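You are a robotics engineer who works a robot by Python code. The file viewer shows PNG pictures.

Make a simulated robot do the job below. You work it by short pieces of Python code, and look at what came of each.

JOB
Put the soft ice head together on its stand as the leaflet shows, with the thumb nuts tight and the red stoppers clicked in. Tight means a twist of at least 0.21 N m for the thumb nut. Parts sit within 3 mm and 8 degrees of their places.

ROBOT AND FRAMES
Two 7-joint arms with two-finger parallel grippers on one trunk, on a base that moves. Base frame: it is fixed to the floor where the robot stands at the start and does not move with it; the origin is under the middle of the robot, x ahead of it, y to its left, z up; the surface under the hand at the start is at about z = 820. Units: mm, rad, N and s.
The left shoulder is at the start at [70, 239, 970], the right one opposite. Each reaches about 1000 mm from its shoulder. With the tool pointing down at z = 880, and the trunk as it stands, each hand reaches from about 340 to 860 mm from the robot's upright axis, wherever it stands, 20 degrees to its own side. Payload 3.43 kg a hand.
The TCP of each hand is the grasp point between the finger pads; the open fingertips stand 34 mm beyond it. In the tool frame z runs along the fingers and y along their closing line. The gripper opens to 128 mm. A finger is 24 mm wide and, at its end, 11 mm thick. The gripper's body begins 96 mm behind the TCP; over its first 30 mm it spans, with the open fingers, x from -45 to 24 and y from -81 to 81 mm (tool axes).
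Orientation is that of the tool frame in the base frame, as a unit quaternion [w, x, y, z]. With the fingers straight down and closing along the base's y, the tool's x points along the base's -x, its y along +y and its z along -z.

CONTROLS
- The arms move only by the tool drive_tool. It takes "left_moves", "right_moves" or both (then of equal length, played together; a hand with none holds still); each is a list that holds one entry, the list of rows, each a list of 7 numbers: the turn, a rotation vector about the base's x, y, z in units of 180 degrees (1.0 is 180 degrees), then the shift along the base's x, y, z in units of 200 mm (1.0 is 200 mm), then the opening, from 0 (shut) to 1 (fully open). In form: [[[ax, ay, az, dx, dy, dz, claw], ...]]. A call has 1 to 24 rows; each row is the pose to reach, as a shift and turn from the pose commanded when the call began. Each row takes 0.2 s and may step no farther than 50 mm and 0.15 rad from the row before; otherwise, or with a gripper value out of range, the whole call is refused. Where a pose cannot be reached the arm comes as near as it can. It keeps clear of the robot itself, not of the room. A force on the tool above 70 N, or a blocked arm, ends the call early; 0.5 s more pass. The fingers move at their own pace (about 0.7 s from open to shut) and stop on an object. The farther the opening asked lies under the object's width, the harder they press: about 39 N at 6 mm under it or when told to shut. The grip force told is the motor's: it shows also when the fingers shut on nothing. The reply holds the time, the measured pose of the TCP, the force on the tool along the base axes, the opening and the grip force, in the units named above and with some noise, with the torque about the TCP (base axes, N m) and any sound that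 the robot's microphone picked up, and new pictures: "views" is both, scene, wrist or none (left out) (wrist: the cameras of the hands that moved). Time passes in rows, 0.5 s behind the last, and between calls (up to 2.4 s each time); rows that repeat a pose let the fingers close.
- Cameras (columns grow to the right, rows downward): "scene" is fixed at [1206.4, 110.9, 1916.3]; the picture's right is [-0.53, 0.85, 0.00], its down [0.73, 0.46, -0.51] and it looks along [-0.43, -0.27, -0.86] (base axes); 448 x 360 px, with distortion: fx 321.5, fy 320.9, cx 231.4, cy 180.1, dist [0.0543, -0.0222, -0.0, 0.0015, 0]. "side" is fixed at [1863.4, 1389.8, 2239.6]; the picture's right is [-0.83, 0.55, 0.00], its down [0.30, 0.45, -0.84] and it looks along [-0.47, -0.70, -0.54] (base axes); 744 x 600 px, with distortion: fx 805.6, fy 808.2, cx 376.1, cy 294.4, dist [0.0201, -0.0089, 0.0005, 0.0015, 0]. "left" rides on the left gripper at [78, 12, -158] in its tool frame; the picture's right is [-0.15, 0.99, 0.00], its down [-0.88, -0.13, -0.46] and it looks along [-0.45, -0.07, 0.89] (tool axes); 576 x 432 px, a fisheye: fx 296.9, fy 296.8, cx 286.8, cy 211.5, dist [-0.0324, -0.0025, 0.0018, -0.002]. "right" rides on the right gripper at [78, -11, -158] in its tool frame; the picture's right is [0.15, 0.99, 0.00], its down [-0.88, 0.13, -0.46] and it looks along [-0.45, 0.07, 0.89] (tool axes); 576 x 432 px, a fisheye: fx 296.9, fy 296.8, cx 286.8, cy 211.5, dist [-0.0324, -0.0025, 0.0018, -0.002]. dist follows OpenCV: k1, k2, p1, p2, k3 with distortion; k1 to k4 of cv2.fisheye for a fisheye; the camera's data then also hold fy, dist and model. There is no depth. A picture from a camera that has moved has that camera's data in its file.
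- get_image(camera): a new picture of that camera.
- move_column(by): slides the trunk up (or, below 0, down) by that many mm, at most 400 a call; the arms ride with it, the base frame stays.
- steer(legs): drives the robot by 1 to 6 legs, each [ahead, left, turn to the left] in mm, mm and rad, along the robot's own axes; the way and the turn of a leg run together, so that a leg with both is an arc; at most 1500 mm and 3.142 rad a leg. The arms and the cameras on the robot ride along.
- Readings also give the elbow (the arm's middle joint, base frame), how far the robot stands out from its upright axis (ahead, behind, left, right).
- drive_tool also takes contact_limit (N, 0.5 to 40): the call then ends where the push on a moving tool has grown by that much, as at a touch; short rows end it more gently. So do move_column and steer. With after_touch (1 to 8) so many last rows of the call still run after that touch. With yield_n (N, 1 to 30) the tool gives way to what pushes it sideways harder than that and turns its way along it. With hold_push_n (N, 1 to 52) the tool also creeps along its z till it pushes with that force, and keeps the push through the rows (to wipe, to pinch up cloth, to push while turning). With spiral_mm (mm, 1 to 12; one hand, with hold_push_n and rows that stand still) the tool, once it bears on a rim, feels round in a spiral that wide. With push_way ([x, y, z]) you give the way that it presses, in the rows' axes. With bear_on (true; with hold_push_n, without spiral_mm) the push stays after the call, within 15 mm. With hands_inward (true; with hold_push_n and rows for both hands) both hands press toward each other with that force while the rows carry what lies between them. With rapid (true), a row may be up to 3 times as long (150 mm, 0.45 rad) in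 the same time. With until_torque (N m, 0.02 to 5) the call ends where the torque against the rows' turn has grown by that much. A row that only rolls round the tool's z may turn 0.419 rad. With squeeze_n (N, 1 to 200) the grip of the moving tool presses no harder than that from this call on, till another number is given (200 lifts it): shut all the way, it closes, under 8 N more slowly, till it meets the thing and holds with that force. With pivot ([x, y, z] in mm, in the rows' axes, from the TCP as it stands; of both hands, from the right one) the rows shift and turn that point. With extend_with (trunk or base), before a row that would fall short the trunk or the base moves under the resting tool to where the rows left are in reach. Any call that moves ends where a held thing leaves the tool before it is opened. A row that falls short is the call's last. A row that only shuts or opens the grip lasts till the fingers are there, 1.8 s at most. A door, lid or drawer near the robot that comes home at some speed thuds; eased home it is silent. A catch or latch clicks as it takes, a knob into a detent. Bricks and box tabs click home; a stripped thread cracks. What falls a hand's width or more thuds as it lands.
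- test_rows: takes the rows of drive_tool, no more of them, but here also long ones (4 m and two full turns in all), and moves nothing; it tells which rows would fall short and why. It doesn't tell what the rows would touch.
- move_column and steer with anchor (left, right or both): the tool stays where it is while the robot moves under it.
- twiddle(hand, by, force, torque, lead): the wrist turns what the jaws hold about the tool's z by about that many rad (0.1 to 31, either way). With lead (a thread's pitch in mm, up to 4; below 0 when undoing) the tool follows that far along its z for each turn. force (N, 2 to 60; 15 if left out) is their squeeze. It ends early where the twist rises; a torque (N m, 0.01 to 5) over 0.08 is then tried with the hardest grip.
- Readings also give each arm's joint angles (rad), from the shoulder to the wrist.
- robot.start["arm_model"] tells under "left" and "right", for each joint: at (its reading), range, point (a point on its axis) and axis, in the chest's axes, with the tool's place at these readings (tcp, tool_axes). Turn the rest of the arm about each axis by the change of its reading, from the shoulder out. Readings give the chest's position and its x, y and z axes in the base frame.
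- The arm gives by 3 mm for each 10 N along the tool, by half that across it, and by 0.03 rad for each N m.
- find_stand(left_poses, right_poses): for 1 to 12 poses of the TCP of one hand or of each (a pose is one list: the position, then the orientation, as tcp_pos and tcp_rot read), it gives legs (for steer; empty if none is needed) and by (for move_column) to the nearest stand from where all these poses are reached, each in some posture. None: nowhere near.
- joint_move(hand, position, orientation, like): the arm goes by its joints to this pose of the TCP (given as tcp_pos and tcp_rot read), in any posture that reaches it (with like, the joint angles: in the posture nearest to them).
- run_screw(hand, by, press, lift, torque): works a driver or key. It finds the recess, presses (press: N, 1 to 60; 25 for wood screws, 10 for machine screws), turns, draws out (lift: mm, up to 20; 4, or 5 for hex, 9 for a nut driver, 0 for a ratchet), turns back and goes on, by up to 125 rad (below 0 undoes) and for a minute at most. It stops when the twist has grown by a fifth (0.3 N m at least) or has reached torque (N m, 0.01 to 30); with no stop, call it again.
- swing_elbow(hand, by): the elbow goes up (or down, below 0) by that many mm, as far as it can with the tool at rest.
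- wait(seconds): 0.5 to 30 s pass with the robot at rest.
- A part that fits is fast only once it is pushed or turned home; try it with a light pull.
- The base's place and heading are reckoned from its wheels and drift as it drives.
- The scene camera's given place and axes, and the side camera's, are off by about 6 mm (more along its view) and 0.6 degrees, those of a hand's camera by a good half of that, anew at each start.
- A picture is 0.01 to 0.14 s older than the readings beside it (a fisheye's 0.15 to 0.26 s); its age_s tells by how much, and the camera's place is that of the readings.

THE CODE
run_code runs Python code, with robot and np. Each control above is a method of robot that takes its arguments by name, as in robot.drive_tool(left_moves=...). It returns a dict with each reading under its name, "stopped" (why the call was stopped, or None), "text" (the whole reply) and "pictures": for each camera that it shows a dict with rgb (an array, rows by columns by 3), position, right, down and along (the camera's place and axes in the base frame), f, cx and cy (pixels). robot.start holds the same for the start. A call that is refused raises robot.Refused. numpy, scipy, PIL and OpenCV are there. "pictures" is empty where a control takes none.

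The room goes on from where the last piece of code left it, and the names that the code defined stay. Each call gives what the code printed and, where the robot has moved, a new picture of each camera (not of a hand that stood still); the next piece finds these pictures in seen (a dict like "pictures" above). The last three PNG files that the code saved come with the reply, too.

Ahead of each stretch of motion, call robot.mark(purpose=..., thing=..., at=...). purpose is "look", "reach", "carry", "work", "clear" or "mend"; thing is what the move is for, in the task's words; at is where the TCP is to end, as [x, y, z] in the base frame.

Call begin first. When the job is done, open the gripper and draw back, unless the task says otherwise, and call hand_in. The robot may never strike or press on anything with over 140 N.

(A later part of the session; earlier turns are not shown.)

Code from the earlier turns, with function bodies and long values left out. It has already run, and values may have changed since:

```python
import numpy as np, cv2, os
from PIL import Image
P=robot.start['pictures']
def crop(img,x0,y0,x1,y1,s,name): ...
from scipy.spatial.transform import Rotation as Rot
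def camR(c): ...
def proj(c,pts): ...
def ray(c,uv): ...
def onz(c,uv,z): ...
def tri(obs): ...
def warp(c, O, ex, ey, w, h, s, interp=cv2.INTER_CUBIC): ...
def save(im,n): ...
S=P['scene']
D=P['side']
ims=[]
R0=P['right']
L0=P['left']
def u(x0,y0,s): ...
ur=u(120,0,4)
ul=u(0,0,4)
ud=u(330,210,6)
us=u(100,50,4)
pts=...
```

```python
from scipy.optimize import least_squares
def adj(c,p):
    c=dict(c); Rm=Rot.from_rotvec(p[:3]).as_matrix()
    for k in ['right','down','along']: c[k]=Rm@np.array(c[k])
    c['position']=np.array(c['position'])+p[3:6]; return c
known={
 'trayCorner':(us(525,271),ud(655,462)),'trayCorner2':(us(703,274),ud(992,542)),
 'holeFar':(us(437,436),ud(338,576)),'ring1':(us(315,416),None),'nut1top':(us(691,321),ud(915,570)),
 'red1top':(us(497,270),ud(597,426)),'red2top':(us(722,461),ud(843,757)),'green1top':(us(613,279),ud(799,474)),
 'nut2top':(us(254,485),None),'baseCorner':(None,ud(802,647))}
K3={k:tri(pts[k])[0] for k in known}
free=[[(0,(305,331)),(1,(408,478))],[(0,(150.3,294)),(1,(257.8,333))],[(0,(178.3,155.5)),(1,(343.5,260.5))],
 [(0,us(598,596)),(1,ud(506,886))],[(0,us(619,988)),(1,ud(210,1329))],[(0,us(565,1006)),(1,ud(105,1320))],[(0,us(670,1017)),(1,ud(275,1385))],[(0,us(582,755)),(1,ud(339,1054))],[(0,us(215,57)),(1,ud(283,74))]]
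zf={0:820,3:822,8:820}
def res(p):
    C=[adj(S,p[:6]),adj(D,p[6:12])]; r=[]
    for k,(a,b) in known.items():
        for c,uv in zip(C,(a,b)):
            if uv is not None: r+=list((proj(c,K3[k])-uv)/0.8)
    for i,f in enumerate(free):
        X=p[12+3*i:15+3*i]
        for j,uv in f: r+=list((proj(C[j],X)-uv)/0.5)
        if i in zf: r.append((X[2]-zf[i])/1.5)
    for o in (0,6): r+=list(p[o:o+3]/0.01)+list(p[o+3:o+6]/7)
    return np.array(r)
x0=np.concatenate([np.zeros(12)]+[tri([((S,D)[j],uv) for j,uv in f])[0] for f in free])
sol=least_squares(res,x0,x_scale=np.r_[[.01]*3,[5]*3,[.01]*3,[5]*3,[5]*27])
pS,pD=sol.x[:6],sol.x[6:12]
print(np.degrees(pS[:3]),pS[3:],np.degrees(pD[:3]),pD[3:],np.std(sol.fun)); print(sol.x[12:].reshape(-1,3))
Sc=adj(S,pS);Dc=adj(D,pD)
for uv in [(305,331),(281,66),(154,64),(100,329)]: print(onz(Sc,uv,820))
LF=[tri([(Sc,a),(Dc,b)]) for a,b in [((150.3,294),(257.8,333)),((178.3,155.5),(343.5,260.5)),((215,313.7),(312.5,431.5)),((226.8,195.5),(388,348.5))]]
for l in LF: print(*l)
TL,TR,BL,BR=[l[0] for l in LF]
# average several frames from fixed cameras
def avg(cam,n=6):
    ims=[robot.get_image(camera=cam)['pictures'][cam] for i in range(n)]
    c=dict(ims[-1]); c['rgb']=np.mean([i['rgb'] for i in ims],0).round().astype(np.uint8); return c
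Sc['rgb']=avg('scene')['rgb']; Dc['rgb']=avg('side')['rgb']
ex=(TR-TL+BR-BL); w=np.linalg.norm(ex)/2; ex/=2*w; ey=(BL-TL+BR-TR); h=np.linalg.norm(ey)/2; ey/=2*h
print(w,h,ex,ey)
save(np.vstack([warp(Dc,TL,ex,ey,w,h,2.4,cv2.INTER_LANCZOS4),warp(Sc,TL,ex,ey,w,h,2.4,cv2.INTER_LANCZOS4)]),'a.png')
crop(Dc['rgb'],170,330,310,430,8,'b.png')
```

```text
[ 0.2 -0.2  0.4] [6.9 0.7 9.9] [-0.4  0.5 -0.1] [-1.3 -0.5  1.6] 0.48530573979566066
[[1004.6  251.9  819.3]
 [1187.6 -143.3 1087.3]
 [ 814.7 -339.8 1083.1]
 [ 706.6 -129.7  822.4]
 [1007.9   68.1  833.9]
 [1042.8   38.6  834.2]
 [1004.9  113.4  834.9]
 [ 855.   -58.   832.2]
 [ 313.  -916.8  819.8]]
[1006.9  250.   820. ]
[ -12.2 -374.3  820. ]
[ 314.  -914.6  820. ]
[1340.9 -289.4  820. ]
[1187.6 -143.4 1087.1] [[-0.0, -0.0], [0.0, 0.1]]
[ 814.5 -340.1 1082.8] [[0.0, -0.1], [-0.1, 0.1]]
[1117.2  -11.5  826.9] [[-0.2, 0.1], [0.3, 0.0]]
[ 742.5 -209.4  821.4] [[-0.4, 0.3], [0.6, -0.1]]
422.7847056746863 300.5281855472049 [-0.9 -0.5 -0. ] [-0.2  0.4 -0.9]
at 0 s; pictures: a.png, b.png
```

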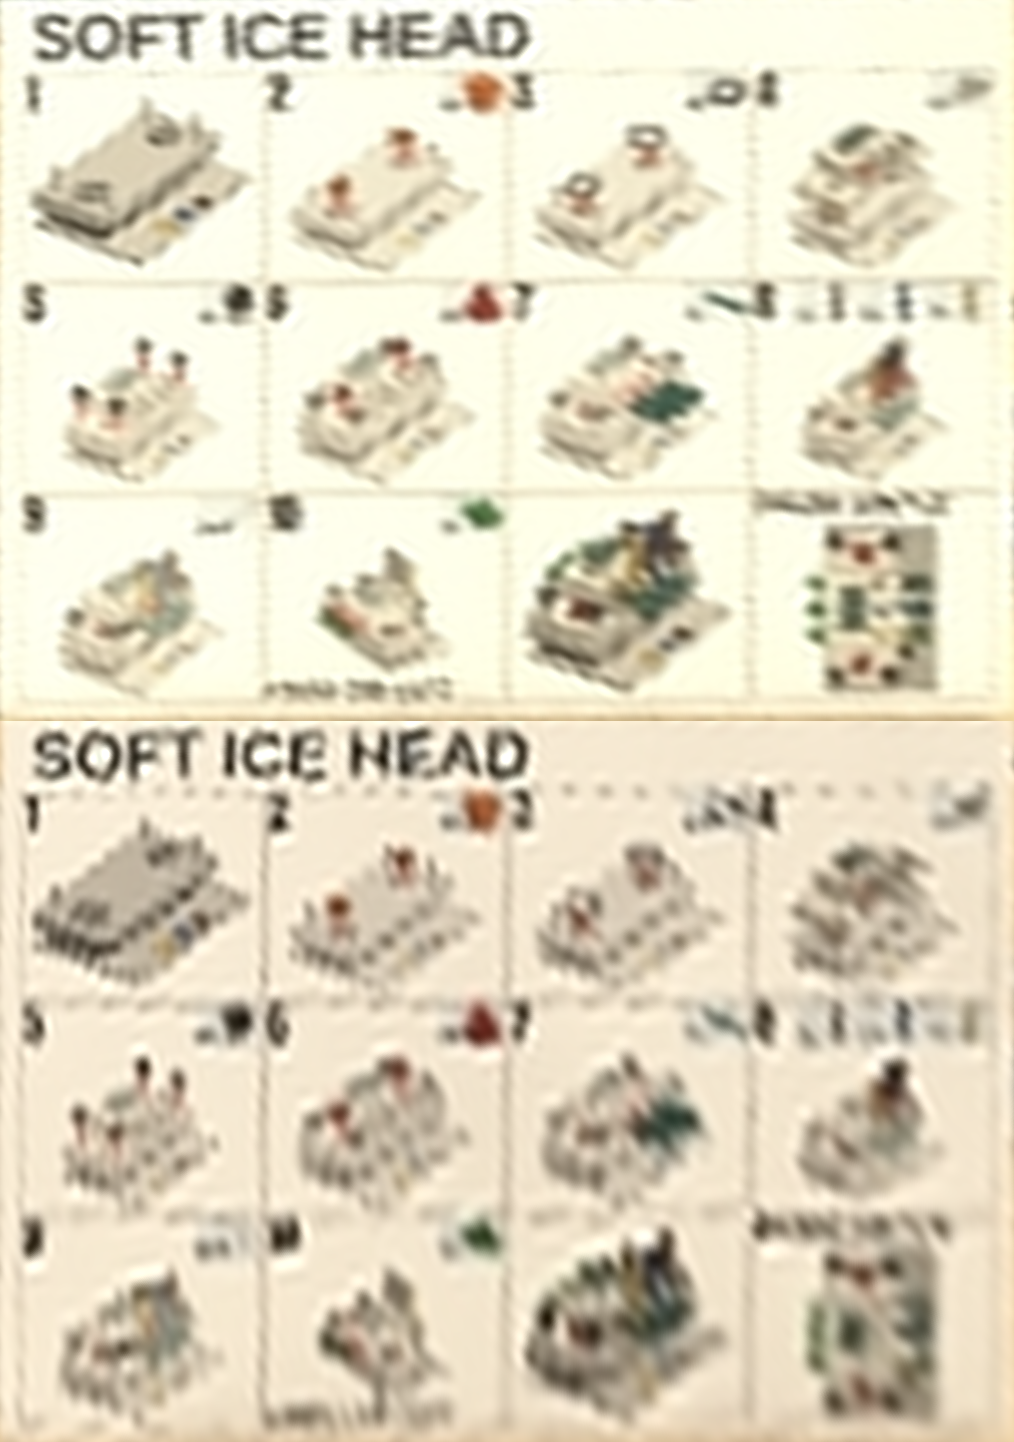

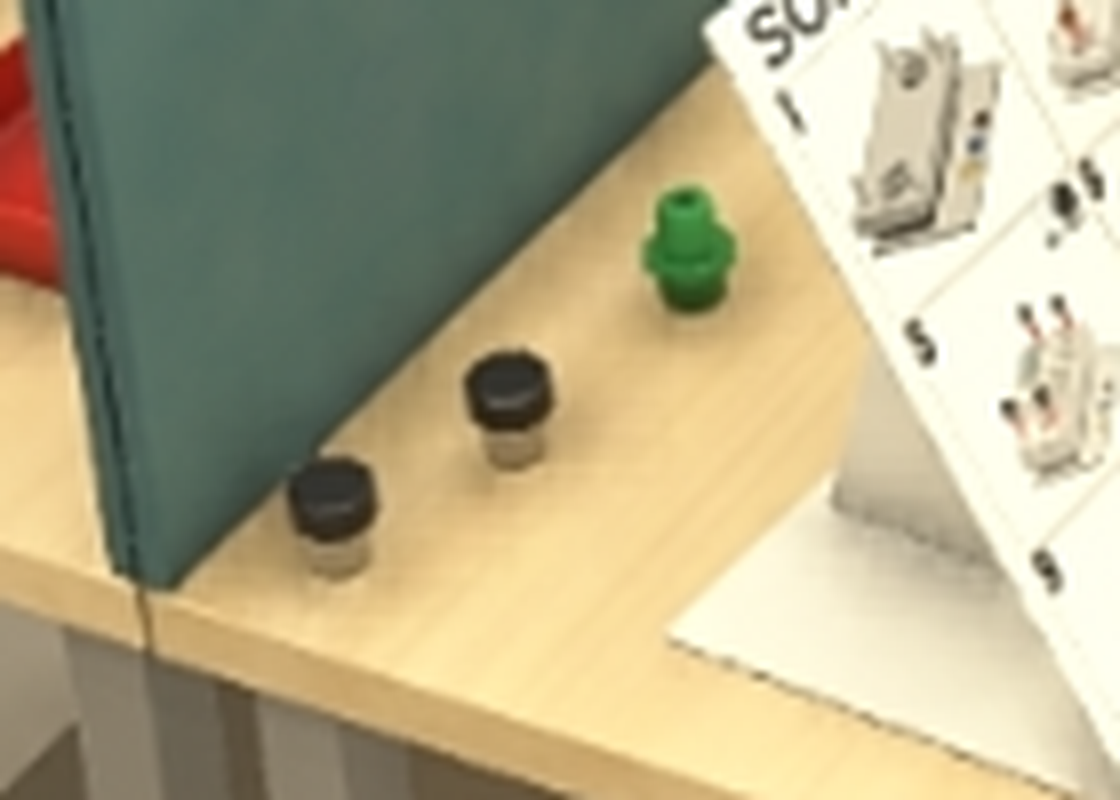

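```python
d=np.array([1006.9+12.2,250+374.3]); ang=np.arctan2(d[1],d[0]); print(np.degrees(ang))
e1=np.array([np.cos(ang),np.sin(ang),0]); e2=np.array([np.sin(ang),-np.cos(ang),0]); ez=np.array([0,0,1.])
def T(p): p=np.asarray(p,float); return np.array([p@e1,p@e2,p[2]])
def B(a,b,z): return a*e1+b*e2+z*ez
ub=u(170,330,8)
items={'nutA':tri([(Sc,us(53,1047)),(Dc,ub(333,484))])[0],'nutB':tri([(Sc,us(99,946)),(Dc,ub(509,378))])[0],'greenB':tri([(Sc,us(130,825)),(Dc,ub(685,200))])[0],
'greenC':onz(Sc,us(158,474),864),'orange1':onz(Dc,ud(683,986),841),'ring2':onz(Sc,us(598,596),822)}
for k in pts: items[k]=tri(pts[k])[0]
for k,v in items.items(): print(k,v,T(v))
for n,p in zip('TL TR BL BR'.split(),(TL,TR,BL,BR)): print(n,T(p))
for uv in [(305,331),(281,66),(154,64),(100,329)]: print(T(onz(Sc,uv,820)))
print('partition foot',T(onz(Dc,ub(178,585),820)),T(onz(Dc,ub(700,75),820)),'leaflet foot',T(onz(Dc,ub(668,636),820)))
print('partition top',*[T(x) if i==0 else x for i,x in enumerate(tri([(Sc,(36,311)),(Dc,(172,296))]))])
im=warp(Sc,B(1050,1000,820),-e1,-e2,1320,750,1.1)
im2=warp(Dc,B(1050,1000,820),-e1,-e2,1320,750,1.1)
for m in (im,im2):
    for a in range(-200,1050,100): cv2.putText(m,str(a),(int((1050-a)*1.1),815),0,0.5,(0,0,255),1); cv2.line(m,(int((1050-a)*1.1),790),(int((1050-a)*1.1),825),(0,0,255))
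    for b in range(300,1000,100): cv2.putText(m,str(b),(0,int((1000-b)*1.1)),0,0.5,(0,0,255),1); cv2.line(m,(0,int((1000-b)*1.1)),(30,int((1000-b)*1.1)),(0,0,255))
save(im,'a.png');save(im2,'b.png')
```

```text
31.491608689886224
nutA [1280.  -277.4  856.9] [946.6 905.2 856.9]
nutB [1205.1 -299.1  855.5] [871.3 884.6 855.5]
greenB [1118.4 -336.   873.7] [778.2 870.7 873.7]
greenC [ 840.4 -549.5  864. ] [429.6 907.5 864. ]
orange1 [698.2  -1.6 841. ] [594.5 366.1 841. ]
ring2 [ 706.3 -129.   822. ] [534.9 478.9 822. ]
yellowdot [ 515.  -282.4  825. ] [291.6 509.8 825. ]
bluedot [ 535.9 -317.   824.7] [291.4 550.2 824.7]
browndot [ 556.3 -351.2  825.1] [290.9 590.1 825.1]
baseCorner [ 451.9 -214.3  822.5] [273.4 418.8 822.5]
baseCorner2 [ 587.9 -437.   823.9] [273.  679.7 823.9]
trayCorner [ 402.  -407.   822.3] [130.2 557.  822.3]
trayCorner2 [ 298.8 -237.4  821.9] [130.8 358.5 821.9]
ring1 [ 685.8 -486.1  820.5] [330.8 772.7 820.5]
holeFar [ 663.8 -343.   872.8] [386.8 639.2 872.8]
nut1top [ 385.2 -206.1  851.7] [220.9 377.  851.7]
red1top [ 432.6 -422.7  842.8] [148.1 586.4 842.8]
red2top [522.7 -96.4 845.7] [395.3 355.2 845.7]
green1top [ 387.6 -300.6  863.8] [173.5 458.8 863.8]
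orange2top [ 762.8 -394.   841.1] [444.6 734.4 841.1]
nut2top [ 795.2 -472.4  848.1] [431.3 818.2 848.1]
TL [ 937.8  742.7 1087.1]
TR [ 516.9  715.5 1082.8]
BL [946.7 593.4 826.9]
BR [523.7 566.4 821.4]
[989.2 312.8 820. ]
[-205.9  312.8  820. ]
[-210.1  943.9  820. ]
[992.2 947.3 820. ]
partition foot [977.3 951.2 820. ] [647.2 949.  820. ] leaflet foot [929.7 785.9 820. ]
partition top [ 987.6  959.3 1168.4] [[2.6, -0.8], [-1.9, -0.6]]
at 0 s; pictures: a.png, b.png
```

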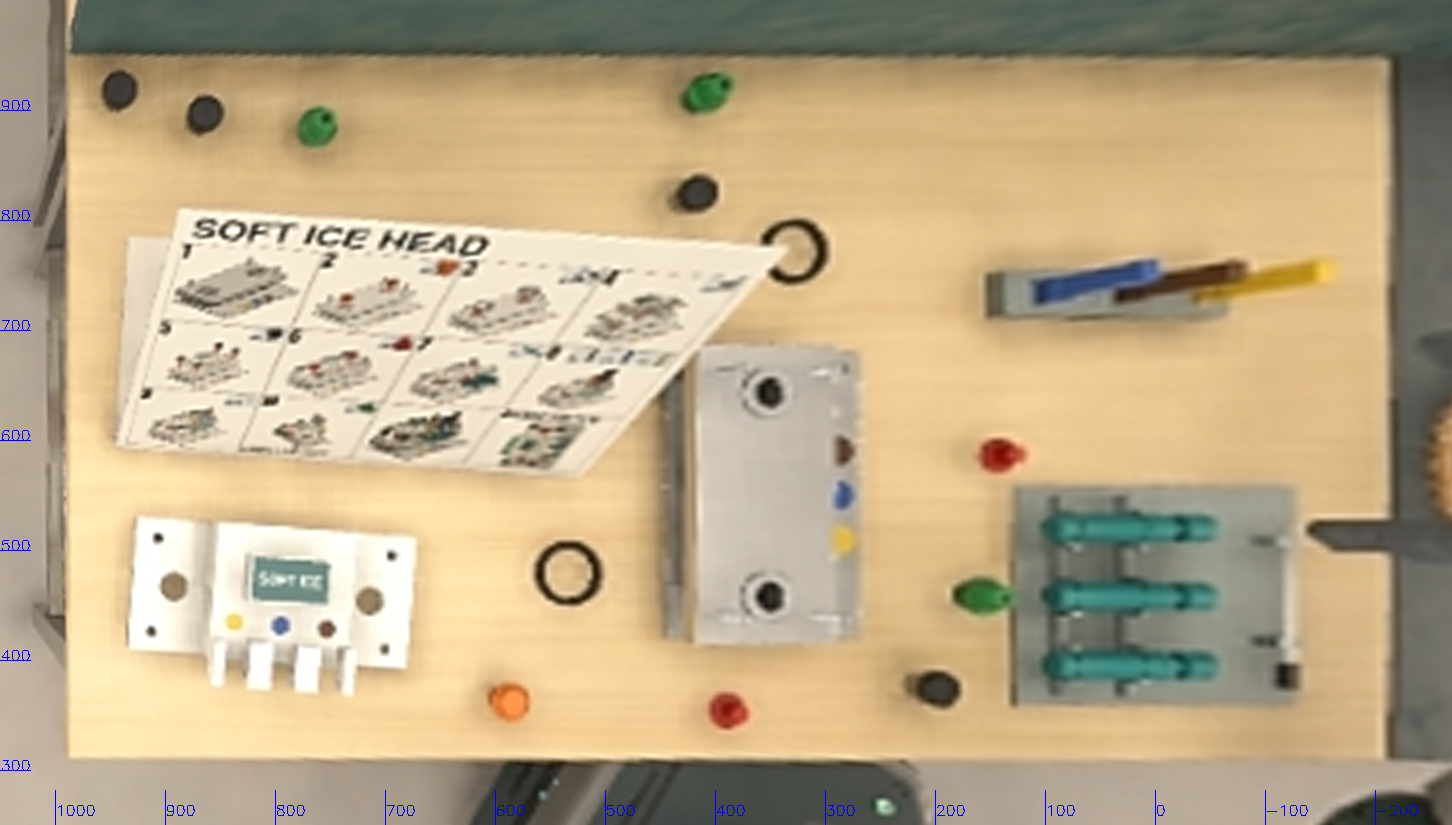

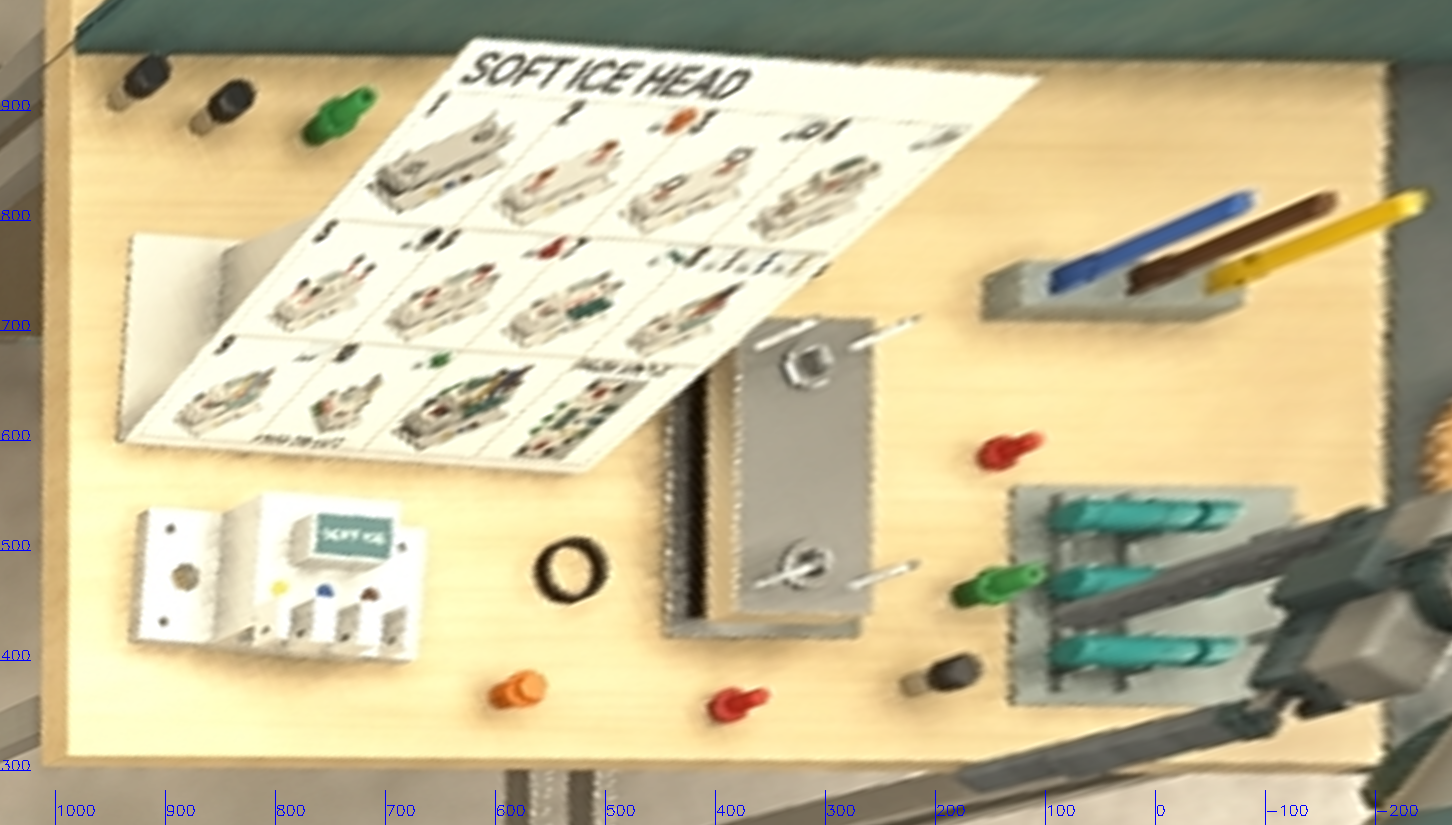

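```python
AM=robot.start['arm_model']
def rv(v): return Rot.from_rotvec(v).as_matrix()
def q2R(q): return Rot.from_quat([q[1],q[2],q[3],q[0]]).as_matrix()
def R2q(R): q=Rot.from_matrix(R).as_quat(); return [float(q[3]),float(q[0]),float(q[1]),float(q[2])]
def logR(R): return Rot.from_matrix(R).as_rotvec()
def unit(v): v=np.array(v,float); return v/np.linalg.norm(v)
def _rod(a,t):
    K=np.array([[0,-a[2],a[1]],[a[2],0,-a[0]],[-a[1],a[0],0]]); return np.eye(3)+np.sin(t)*K+(1-np.cos(t))*K@K
AMn={h:{k:np.array(v,float) for k,v in AM[h].items()} for h in AM}
def fk(h,q):
    m=AMn[h]; R=np.eye(3); t=np.zeros(3); Ps=[];As=[]
    for i in range(7):
        a=unit(m['axis'][i]); p=m['point'][i]
        Ps.append(R@p+t); As.append(R@a)
        Ri=_rod(a,q[i]-m['at'][i]); t=R@(p-Ri@p)+t; R=R@Ri
    return R@m['tcp']+t,R@m['tool_axes'].T,np.array(Ps),np.array(As)
def ik(h,p,R,q0,n=80,mg=0.05):
    q=np.array(q0,float); lo=AMn[h]['range'][:,0]+mg; hi=AMn[h]['range'][:,1]-mg
    for it in range(n):
        pp,RR,Ps,As=fk(h,q); e=np.r_[(p-pp)/300,logR(R@RR.T)]
        if np.linalg.norm(e)<1e-3: break
        J=np.vstack([np.cross(As,pp-Ps).T/300,As.T]); act=np.ones(7,bool)
        for k in range(3):
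            Jj=J*act; dq=Jj.T@np.linalg.solve(Jj@Jj.T+1e-3*np.eye(6),e)
            bad=((q<=lo+1e-6)&(dq<0))|((q>=hi-1e-6)&(dq>0))
            if not (bad&act).any(): break
            act&=~bad
        dq*=min(1,0.4/np.abs(dq).max()); q=np.clip(q+dq,lo,hi)
    return q,np.linalg.norm(e)
def chestT(u_,v_,head,z):
    return B(u_,v_,z),rv([0,0,head])
def allik(h,p,R,ch,N=25,seed=0):
    rs=np.random.RandomState(seed); out=[]; cp,cR=ch; rg=AMn[h]['range']
    for i in range(N):
        q,e=ik(h,cR.T@(p-cp),cR.T@R,rs.uniform(rg[:,0],rg[:,1]),50)
        if e<2e-3:
            Ps=fk(h,q)[2]@cR.T+cp
            out.append((np.min(np.minimum(q-rg[:,0],rg[:,1]-q)),q,Ps))
    return sorted(out,key=lambda t:-t[0])
for h in AM:
    Ps=AMn[h]['point']; print(h,np.linalg.norm(np.diff(Ps,axis=0),axis=1),np.linalg.norm(Ps[3]-Ps[1]),np.linalg.norm(Ps[5]-Ps[3]))
    print(fk(h,[0,0,0,0.035,0,0,0])[2]); print(fk(h,[0,0,0,0.035,0,0,0])[1])
HF=ang-np.pi/2  # heading that faces the table
def ori(az,tilt=0.):
    # az: table-plane direction (deg; 0=+u, 90=+v) the camera looks toward (tool -x); tilt>0: fingers point toward that direction
    f=np.cos(np.radians(az))*e1+np.sin(np.radians(az))*e2; t=np.radians(tilt)
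    z=-ez*np.cos(t)+f*np.sin(t); x=-f*np.cos(t)-ez*np.sin(t)
    return np.array([x,np.cross(z,x),z]).T
CAM={'left':np.array([78,12,-158.]),'right':np.array([78,-11,-158.])}
nL=unit(np.cross(ey,ex)); ctr=(TL+TR+BL+BR)/4; print(T(nL),T(ctr))
Rl=ori(94,45); pl=ctr+nL*275-Rl@CAM['left']; print(T(pl),(pl+34*Rl[:,2]-ctr)@nL)
np.set_printoptions(precision=2)
for st in [(0,0,0,969),(430,20,HF,969),(430,20,HF,1150),(350,20,HF,1100)]:
    o=allik('left',pl,Rl,chestT(*st)); print(st,len(o))
    for m,q,Ps in o[:4]: print('  ',round(m,2),q,T(Ps[3]))
```

```text
left [ 76.1 128.4 301.7 112.5 228.9  55. ] 429.6509048052849 338.13991187081126
[[  66.7  164.5    0.4]
 [  66.7  240.6    0.3]
 [  67.1  240.4 -128.1]
 [ 100.8  240.1 -428. ]
 [  72.4  240.  -536.8]
 [  81.2  239.7 -765.5]
 [  83.3  239.7 -820.5]]
[[-1. -0.  0.]
 [-0.  1. -0.]
 [-0. -0. -1.]]
right [ 76.2 128.5 301.6 112.6 228.8  55. ] 429.60515592809173 338.1545948231371
[[  66.7 -162.1    0.8]
 [  66.7 -238.3    0.9]
 [  67.1 -238.4 -127.6]
 [ 100.8 -238.9 -427.3]
 [  72.3 -239.  -536.3]
 [  81.2 -239.2 -764.9]
 [  83.4 -239.3 -819.9]]
[[-1.  0.  0.]
 [ 0.  1. -0.]
 [-0. -0. -1.]]
[ 0.  -0.9  0.5] [731.3 654.5 954.5]
[ 721.4  581.9 1034.6] 69.4090652027696
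(0, 0, 0, 969) 0
(430, 20, np.float64(-1.021164068406724), 969) 12
   0.29 [ 2.09  1.06 -1.46  2.22 -1.72  1.51 -2.04] [1027.89  291.46 1091.84]
   0.29 [-0.65  2.11  1.18  2.22  1.48 -1.27  1.14] [1022.24  245.58 1158.27]
   0.29 [-0.31  2.26  0.7   2.22  1.55 -0.96  1.15] [ 988.27  196.32 1237.03]
   0.2 [-0.2   2.36  0.53  2.22  1.59 -0.81  1.15] [ 960.69  175.96 1273.42]
(430, 20, np.float64(-1.021164068406724), 1150) 12
   0.08 [ 0.86  0.81 -0.42  2.43 -2.27  1.92 -2.27] [970.79 338.34 973.79]
   0.08 [ 0.9   0.86 -0.49  2.43 -2.25  1.86 -2.22] [985.63 332.6  992.55]
   0.08 [ 1.24  1.08 -0.98  2.43 -2.18  1.58 -2.01] [1035.02  307.34 1094.49]
   0.08 [-0.66  2.21  0.6   2.43  0.88 -0.93  1.63] [1002.95  273.93 1348.01]
(350, 20, np.float64(-1.021164068406724), 1100) 15
   0.19 [ 0.94  1.1  -0.41  2.33 -2.03  1.69 -2.33] [ 966.38  271.27 1003.79]
   0.19 [ 1.66  1.32 -1.34  2.33 -1.97  1.33 -2.17] [ 998.    221.7  1120.32]
   0.19 [-0.81  1.85  1.03  2.33  1.18 -1.14  1.06] [ 995.18  202.33 1187.15]
   0.19 [ 0.87  0.99 -0.26  2.33  1.07 -1.82  0.74] [943.66 292.32 967.39]
at 0 s; pictures: none, as the robot has not moved
```

```python
print('foot',*tri([(R0,(533,130)),(L0,(480,22))]))
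print('foot z0',T(onz(R0,(533,130),0)),T(onz(L0,(480,22),0)))
print('yellow',T(onz(R0,(547,280),0)),T(onz(L0,(572,201),0)))
print('leg',T(onz(L0,(324,173),0)))
for uv in [(510,440),(508,470),(540,502),(612,522),(660,500),(669,445)]: print('base',onz(Dc,uv,200))
ims=[warp(c,B(1800,700,0),-e1,-e2,2600,2400,0.3) for c in (Sc,Dc,R0,L0)]
for m in ims:
    for c_ in [(0,0),(640,20)]: cv2.circle(m,(int((1800-c_[0])*.3),int((700-c_[1])*.3)),int(320*.3),(255,0,0),1)
save(np.vstack([np.hstack(ims[:2]),np.hstack(ims[2:])]),'a.png')
crop(Dc['rgb'],400,90,744,560,3,'b.png')
```

```text
foot [ 277.91 1039.13   28.24] [[0.5, -0.5], [-0.4, 0.8]]
foot z0 [ 796.48 -763.15    0.  ] [ 784.24 -767.6     0.  ]
yellow [ 2297.54 -1091.61     0.  ] [ 2291.  -1088.6     0. ]
leg [933.47 363.74   0.  ]
base [ 202.73 -190.66  200.  ]
base [312.25 -78.74 200.  ]
base [322.88  93.47 200.  ]
base [186.74 286.9  200.  ]
base [-21.84 309.2  200.  ]
base [-265.17  148.82  200.  ]
at 0 s; pictures: a.png, b.png
```

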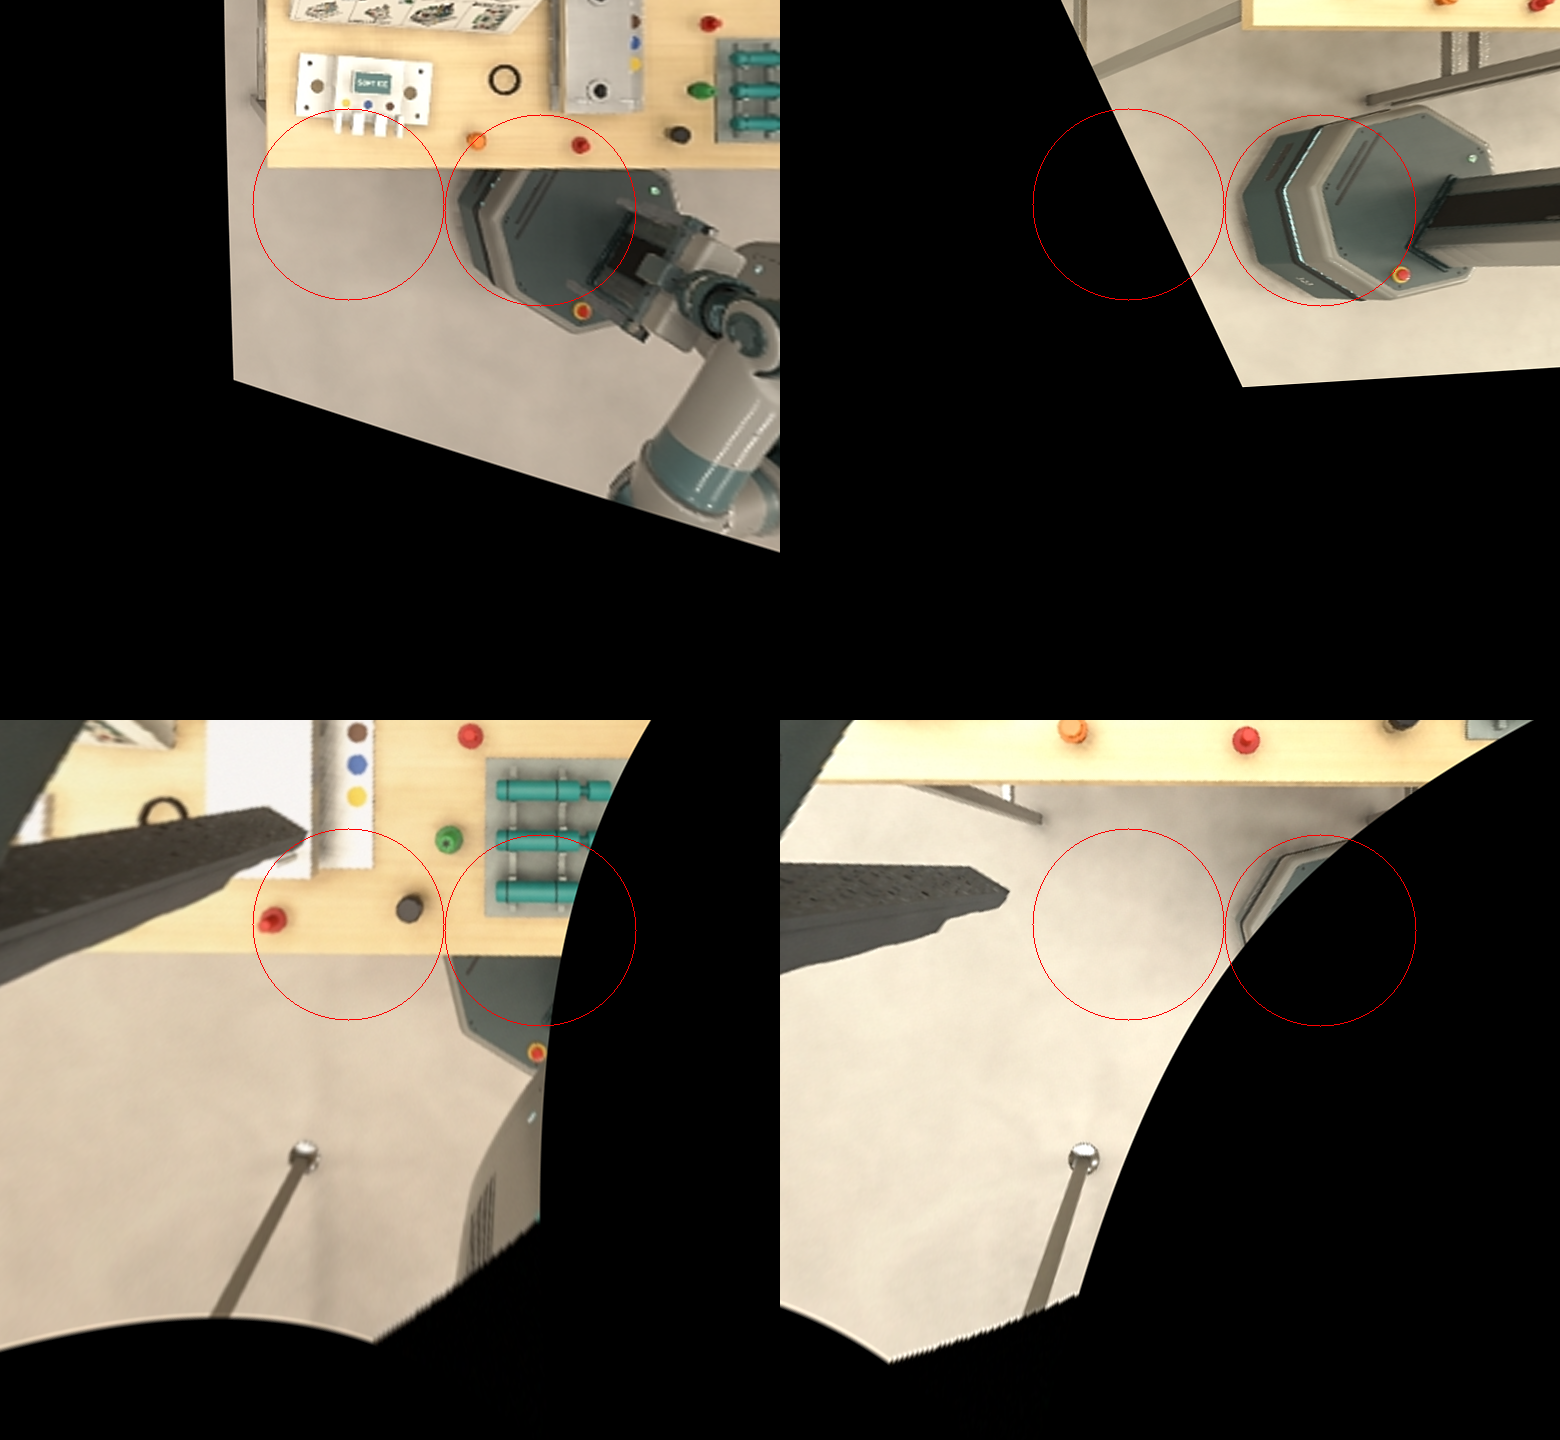

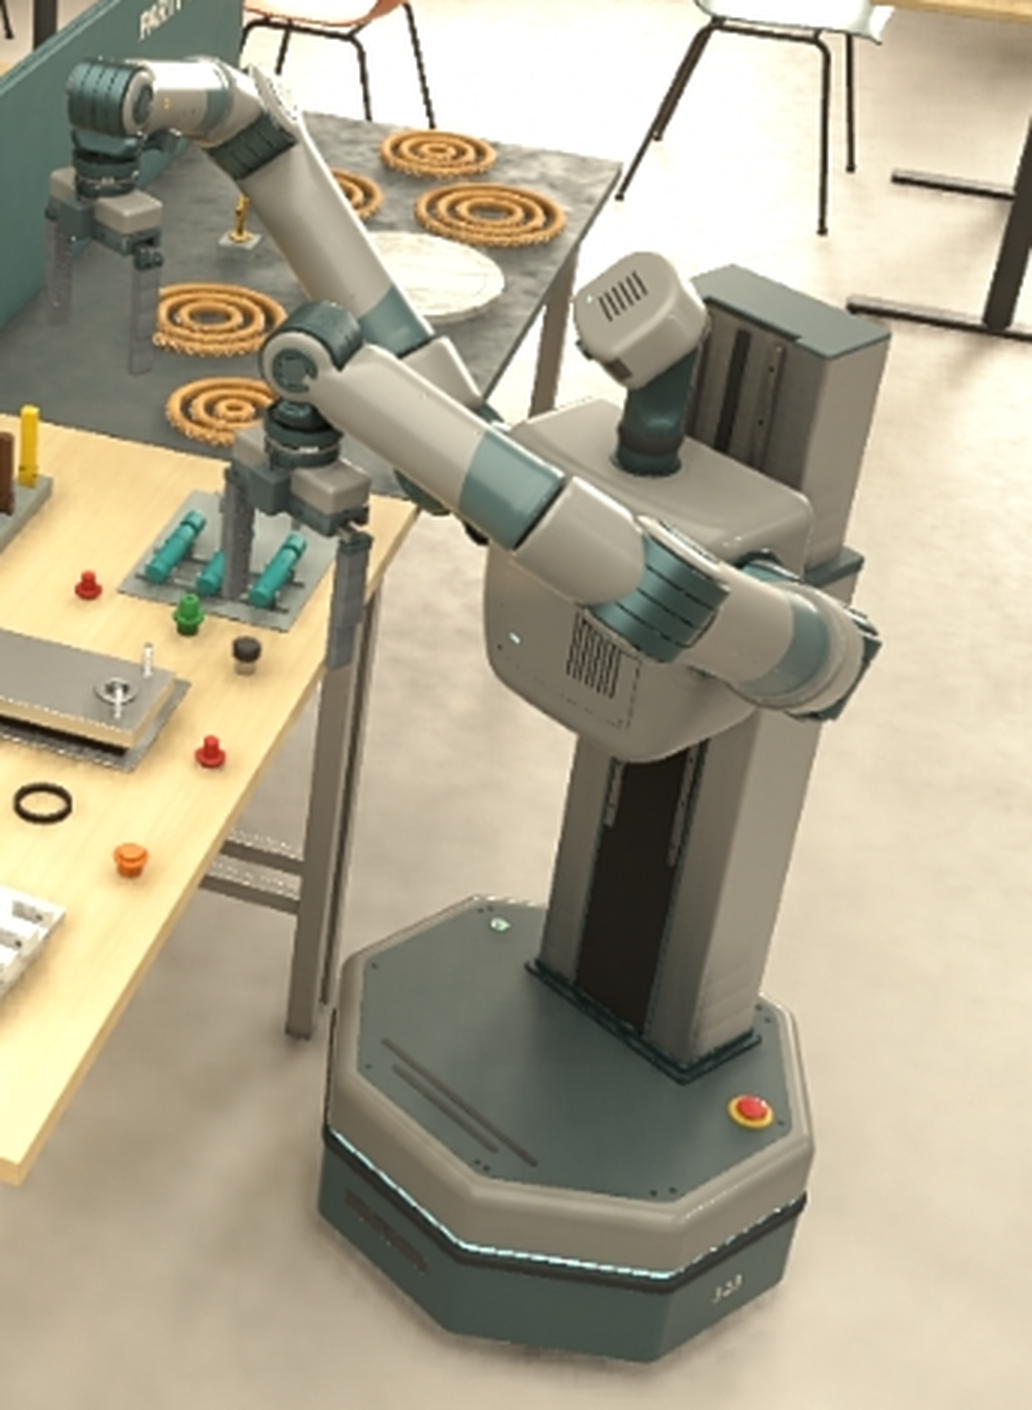

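```python
ST={'r':robot.start}
def show(r,keys=None):
    ST['r']={**ST['r'],**r}
    out=[]
    for h in ('left','right'):
        if h+'_tcp_pos' in r and (keys is None or h in keys):
            F=np.array(r[h+'_ft_force']); M=np.array(r[h+'_ft_torque'])
            out.append(f"{h}: T={np.round(T(r[h+'_tcp_pos']),1)} F={np.round(T(F),1)} M={np.round(T(M),2)} w={r[h+'_gripper_width']} g={r[h+'_grasp_force']} q={r[h+'_joint angles']} el={np.round(T(r[h+'_elbow']))}")
    print('t',r.get('time_s'),'stopped:',r.get('stopped')); print('\n'.join(out))
    extra=[l for l in r['text'].split('\n') if not l.startswith(('left_','right_','time_s','trunk travel','robot x','stands out','chest'))]
    if extra: print(extra)
    return r
def base_now():
    x,y,h=ST['r']['robot x, y, heading']; return x,y,h
def leg_to(u_,v_,head):
    x,y,h=base_now(); d=rv([0,0,-h])@(B(u_,v_,0)-[x,y,0]); th=head-h
    V=np.eye(2) if abs(th)<1e-6 else np.array([[np.sin(th),-(1-np.cos(th))],[1-np.cos(th),np.sin(th)]])/th
    return [*map(float,np.linalg.solve(V,d[:2])),float(th)]
robot.mark(purpose='reach',thing='leaflet and parts of the soft ice head',at=B(681,610,1420).tolist())
r=show(robot.move_column(by=300))
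PA={h:robot.get_image(camera=h)['pictures'][h] for h in ('left','right')}
lg=leg_to(620,20,HF); print(lg)
r=show(robot.steer(legs=[lg])); print(r['text']); print(T([*base_now()[:2],0]),np.degrees(base_now()[2]-HF))
```

```text
t 4.2 stopped: None
left: T=[ 536.2  254.9 1418.7] F=[-0.7 -0.2 -0.6] M=[ 0.01 -0.03  0.01] w=128.1 g=0.0 q=[2.14, 0.257, -1.426, 1.213, -1.117, 2.007, -2.04] el=[ 528.  -49. 1502.]
right: T=[ 170.9  578.9 1467.2] F=[-0.6  0.1  0.8] M=[-0.01  0.01 -0.02] w=127.9 g=0.1 q=[-0.176, 2.372, 0.663, 1.548, -0.745, 1.873, -2.679] el=[-143.  526. 1581.]
[335.53889115740805, 555.5416127012659, -1.0201640684067241]
t 8.3 stopped: None
left: T=[ 705.5  626.  1418.9] F=[ 0.2 -0.3 -0.3] M=[0.02 0.04 0.01] w=128.1 g=0.1 q=[2.142, 0.255, -1.424, 1.211, -1.117, 2.009, -2.04] el=[ 953.  446. 1503.]
right: T=[ 233.4  504.  1469.6] F=[-0.2 -0.1 -0.3] M=[-0.   -0.04  0.04] w=127.9 g=0.0 q=[-0.176, 2.374, 0.665, 1.545, -0.745, 1.876, -2.679] el=[ 102.  211. 1583.]
['cut short: leg 1']
time_s: 8.3
left_tcp_pos: [928.6, -165.3, 1418.9]
left_tcp_rot: [-0.002, 0.47, 0.883, 0.002]
left_ft_force: [0.0, 0.3, -0.3]
left_ft_torque: [0.04, -0.02, 0.01]
left_gripper_width: 128.1
left_grasp_force: 0.1
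left_joint angles: [2.142, 0.255, -1.424, 1.211, -1.117, 2.009, -2.04]
left_elbow: [1046.1, 117.4, 1503.2]
right_tcp_pos: [462.3, -307.9, 1469.6]
right_tcp_rot: [-0.001, 0.47, 0.883, 0.002]
right_ft_force: [-0.2, 0.0, -0.3]
right_ft_torque: [-0.02, 0.03, 0.04]
right_gripper_width: 127.9
right_grasp_force: 0.0
right_joint angles: [-0.176, 2.374, 0.665, 1.545, -0.745, 1.876, -2.679]
right_elbow: [197.3, -126.8, 1582.9]
trunk travel left (down, up): [-750.0, 190.0]
robot x, y, heading: [548.5, 292.3, -0.982]
stands out: [646.0, 299.0, 394.0, 610.0]
chest position: [549.3, 285.8, 1270.0]
chest axes: [[0.5567, -0.8307, -0.0039], [0.8307, 0.5567, 0.0008], [0.0015, -0.0037, 1.0]]
cut short: leg 1
[620.4   37.27   0.  ] 2.2439358282669337
at 8 s; pictures: scene, right, left, side
```

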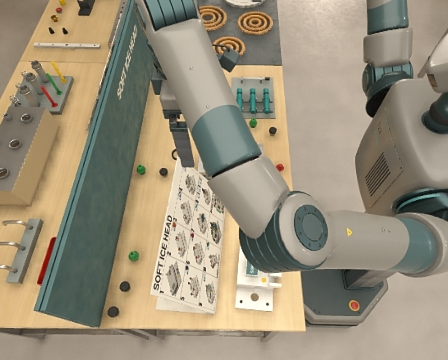

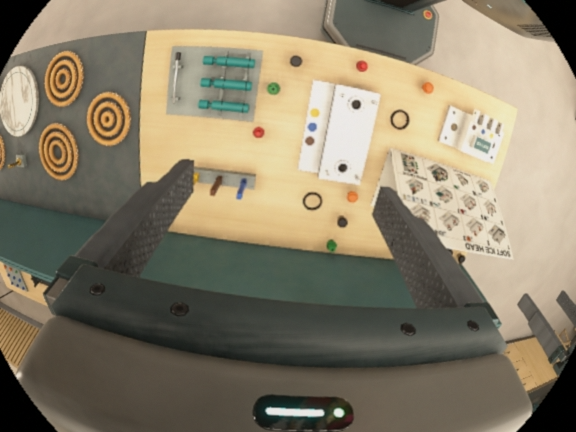

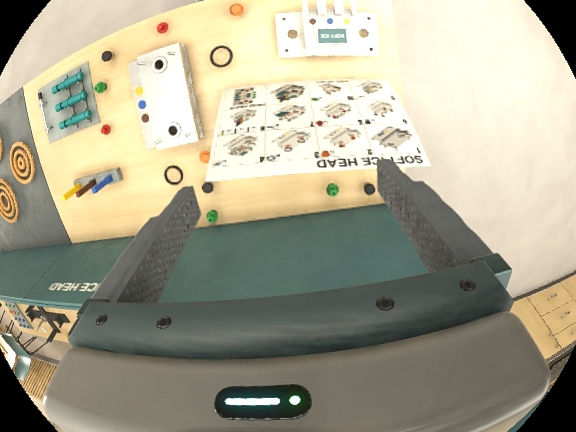

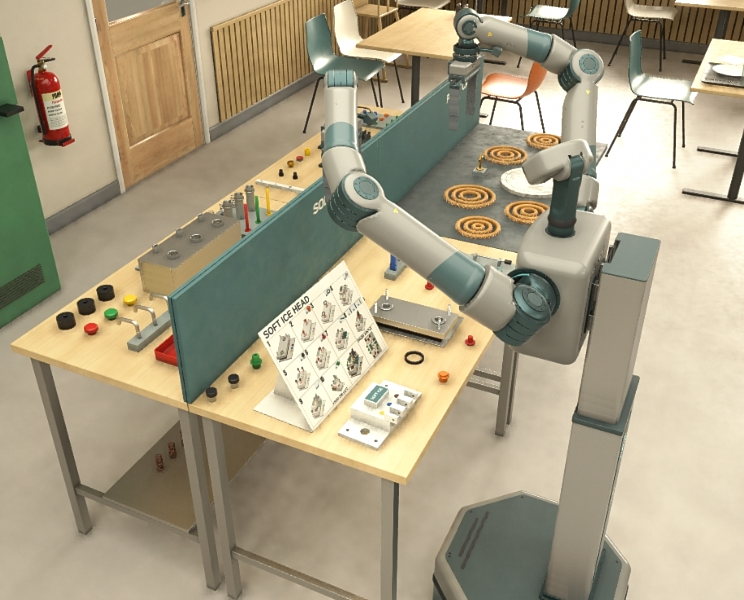

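```python
from scipy.spatial.transform import Slerp
from scipy.interpolate import CubicSpline
def pose(h): r=ST['r']; return np.array(r[h+'_tcp_pos'],float),q2R(r[h+'_tcp_rot'])
CL={'left':1.0,'right':1.0}
def dense(h,wps,blend=40,start=None):
    # wps: list of (p,R,opening mm); None keeps the former value. Corners are rounded by blend mm.
    p,R=pose(h) if start is None else start; R0_=R; W=[np.r_[p,0,0,0,CL[h]*128]]; Rs=[R]
    for w in wps:
        p=p if w[0] is None else np.array(w[0],float); R=R if w[1] is None else w[1]
        c=W[-1][6] if len(w)<3 or w[2] is None else w[2]
        a=logR(R@R0_.T); n=np.linalg.norm(a)
        if n>1e-6:
            alt=a-2*np.pi*a/n
            if np.linalg.norm(alt-W[-1][3:6])<np.linalg.norm(a-W[-1][3:6]): a=alt
        W.append(np.r_[p,a,c])
    W=np.array(W); ln=lambda d:max(np.linalg.norm(d[:3]),np.linalg.norm(d[3:6])*330,1e-6)
    out=[W[0]]; prev=W[0]
    for i in range(1,len(W)):
        if i<len(W)-1:
            l0,l1=ln(W[i]-W[i-1]),ln(W[i+1]-W[i]); bl=blend[i-1] if hasattr(blend,'__len__') else blend
            a=W[i]+(W[i-1]-W[i])*min(bl/l0,.5); b=W[i]+(W[i+1]-W[i])*min(bl/l1,.5)
            out+=[prev+(a-prev)*t for t in np.linspace(0,1,30)[1:]]
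            out+=[(1-t)**2*a+2*t*(1-t)*W[i]+t*t*b for t in np.linspace(0,1,20)[1:]]; prev=b
        else: out+=[prev+(W[i]-prev)*t for t in np.linspace(0,1,30)[1:]]
    out=np.array(out); s=np.r_[0,np.cumsum([ln(d) for d in np.diff(out,axis=0)])]
    return out,s
def prof(n):
    v=np.ones(n)
    if n>=3: v[0]=.55; v[-1]=.35; v[-2]=.75
    elif n==2: v[-1]=.6
    return np.cumsum(v)/v.sum(),v.sum()
def nrows(s,step):
    n=1
    while s[-1]/prof(n)[1]>step: n+=1
    return n
def mkrows(out,s,n):
    X=np.array([np.interp(prof(n)[0]*s[-1],s,out[:,j]) for j in range(7)]).T
    return [[*map(float,x[3:6]/np.pi),*map(float,(x[:3]-out[0,:3])/200),float(np.clip(x[6]/128,0,1))] for x in X]
def plan(step=46,blend=40,hold=0,**hs):
    Dn={h:dense(h,w,blend) for h,w in hs.items()}
    n=max(nrows(s,step) for o,s in Dn.values())
    rows={h:mkrows(o,s,n) for h,(o,s) in Dn.items()}
    for h in rows: rows[h]+=[rows[h][-1]]*hold
    return rows
def rowposes(h,rows):
    p,R=pose(h); return [(p+200*np.array(r[3:6]),rv(np.pi*np.array(r[:3]))@R,r[6]*128) for r in rows]
def test(rows):
    for k in range(1):
        rr={h+'_moves':[v if len(v)<=24 else [v[int(i)] for i in np.linspace(0,len(v)-1,24)]] for h,v in rows.items()}
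        print(len(list(rows.values())[0]),'rows;',robot.test_rows(**rr)['text'])
def run(rows,quiet=False,**kw):
    n=len(list(rows.values())[0]); done=0; kw.setdefault('views','none')
    while done<n:
        m=n-done if n-done<=24 else (24 if n-done>30 else n-done-7)
        rr={}
        for h,v in rows.items():
            b=np.zeros(7) if done==0 else np.array(v[done-1])
            rr[h+'_moves']=[[[*map(float,logR(rv(np.pi*np.array(x[:3]))@rv(np.pi*b[:3]).T)/np.pi),*map(float,np.array(x[3:6])-b[3:6]),x[6]] for x in v[done:done+m]]]
        r=robot.drive_tool(**rr,**kw); done+=m
        if r['stopped']: break
    for h,v in rows.items(): CL[h]=v[-1][6]
    if quiet: ST['r']={**ST['r'],**r}; return r
    return show(r,list(rows))
def snap(h,n=3):
    rs=[robot.get_image(camera=h) for i in range(n)]; ims=[x['pictures'][h] for x in rs]
    c=dict(ims[-1]); c['rgb']=np.mean([i['rgb'] for i in ims],0).round().astype(np.uint8)
    for k in ['position','right','down','along']: c[k]=np.mean([i[k] for i in ims],0)
    return c
def top(c,u0,u1,v0,v1,z,s,grid=50):
    # top view: u grows to the left, v grows upward
    m=warp(c,B(u1,v1,z),-e1,-e2,u1-u0,v1-v0,s).copy()
    if grid:
        for a in range(int(np.ceil(u0/grid))*grid,int(u1)+1,grid):
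            x=int(round((u1-a)*s)); cv2.line(m,(x,0),(x,12),(0,0,255)); cv2.putText(m,str(a),(x+2,22),0,0.45,(0,0,255),1)
        for b in range(int(np.ceil(v0/grid))*grid,int(v1)+1,grid):
            y=int(round((v1-b)*s)); cv2.line(m,(0,y),(12,y),(0,0,255)); cv2.putText(m,str(b),(14,y+4),0,0.45,(0,0,255),1)
    return m
PB={h:snap(h) for h in ('left','right')}
print(robot.get_image(camera='left').keys())
save(np.vstack([top(PB[h],-200,1000,300,950,823,1.2) for h in PB]),'a.png')
def blob(c,p,rad,fn):
    m=warp(c,p+rad*e1+rad*e2,-e1,-e2,2*rad,2*rad,4).astype(float); k=fn(m[...,0],m[...,1],m[...,2]).astype(np.uint8)
    n,lab,st,ce=cv2.connectedComponentsWithStats(k); i=1+np.argmax(st[1:,4])
    return p+(rad-ce[i,0]/4)*e1+(rad-ce[i,1]/4)*e2
for nm,c in [('R0',R0),('L0',L0),('LA',PA['left']),('RA',PA['right']),('LB',PB['left']),('RB',PB['right'])]:
    try: print(nm,T(blob(c,B(291,550,824),25,lambda r,g,b:b>r+30)),T(blob(c,B(331,773,822),45,lambda r,g,b:r<130)),T(blob(c,B(535,479,822),45,lambda r,g,b:r<130)))
    except Exception as e: print(nm,e)
```

```text
dict_keys(['stopped', 'text', 'taken', 'pictures'])
R0 [291.68 549.98 824.  ] [331.95 774.42 822.  ] [533.87 461.3  822.  ]
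L0 [290.89 551.04 824.  ] [332.04 775.1  822.  ] [533.42 490.04 822.  ]
LA [289.43 551.   824.  ] [329.13 773.51 822.  ] [534.24 482.3  822.  ]
RA [289.97 548.51 824.  ] [328.68 771.51 822.  ] [567.4  441.88 822.  ]
LB [309.8  561.05 824.  ] [352.25 781.86 822.  ] [552.07 480.01 822.  ]
RB [310.4  560.15 824.  ] [353.96 779.86 822.  ] [553.48 479.84 822.  ]
at 8 s; pictures: a.png
```

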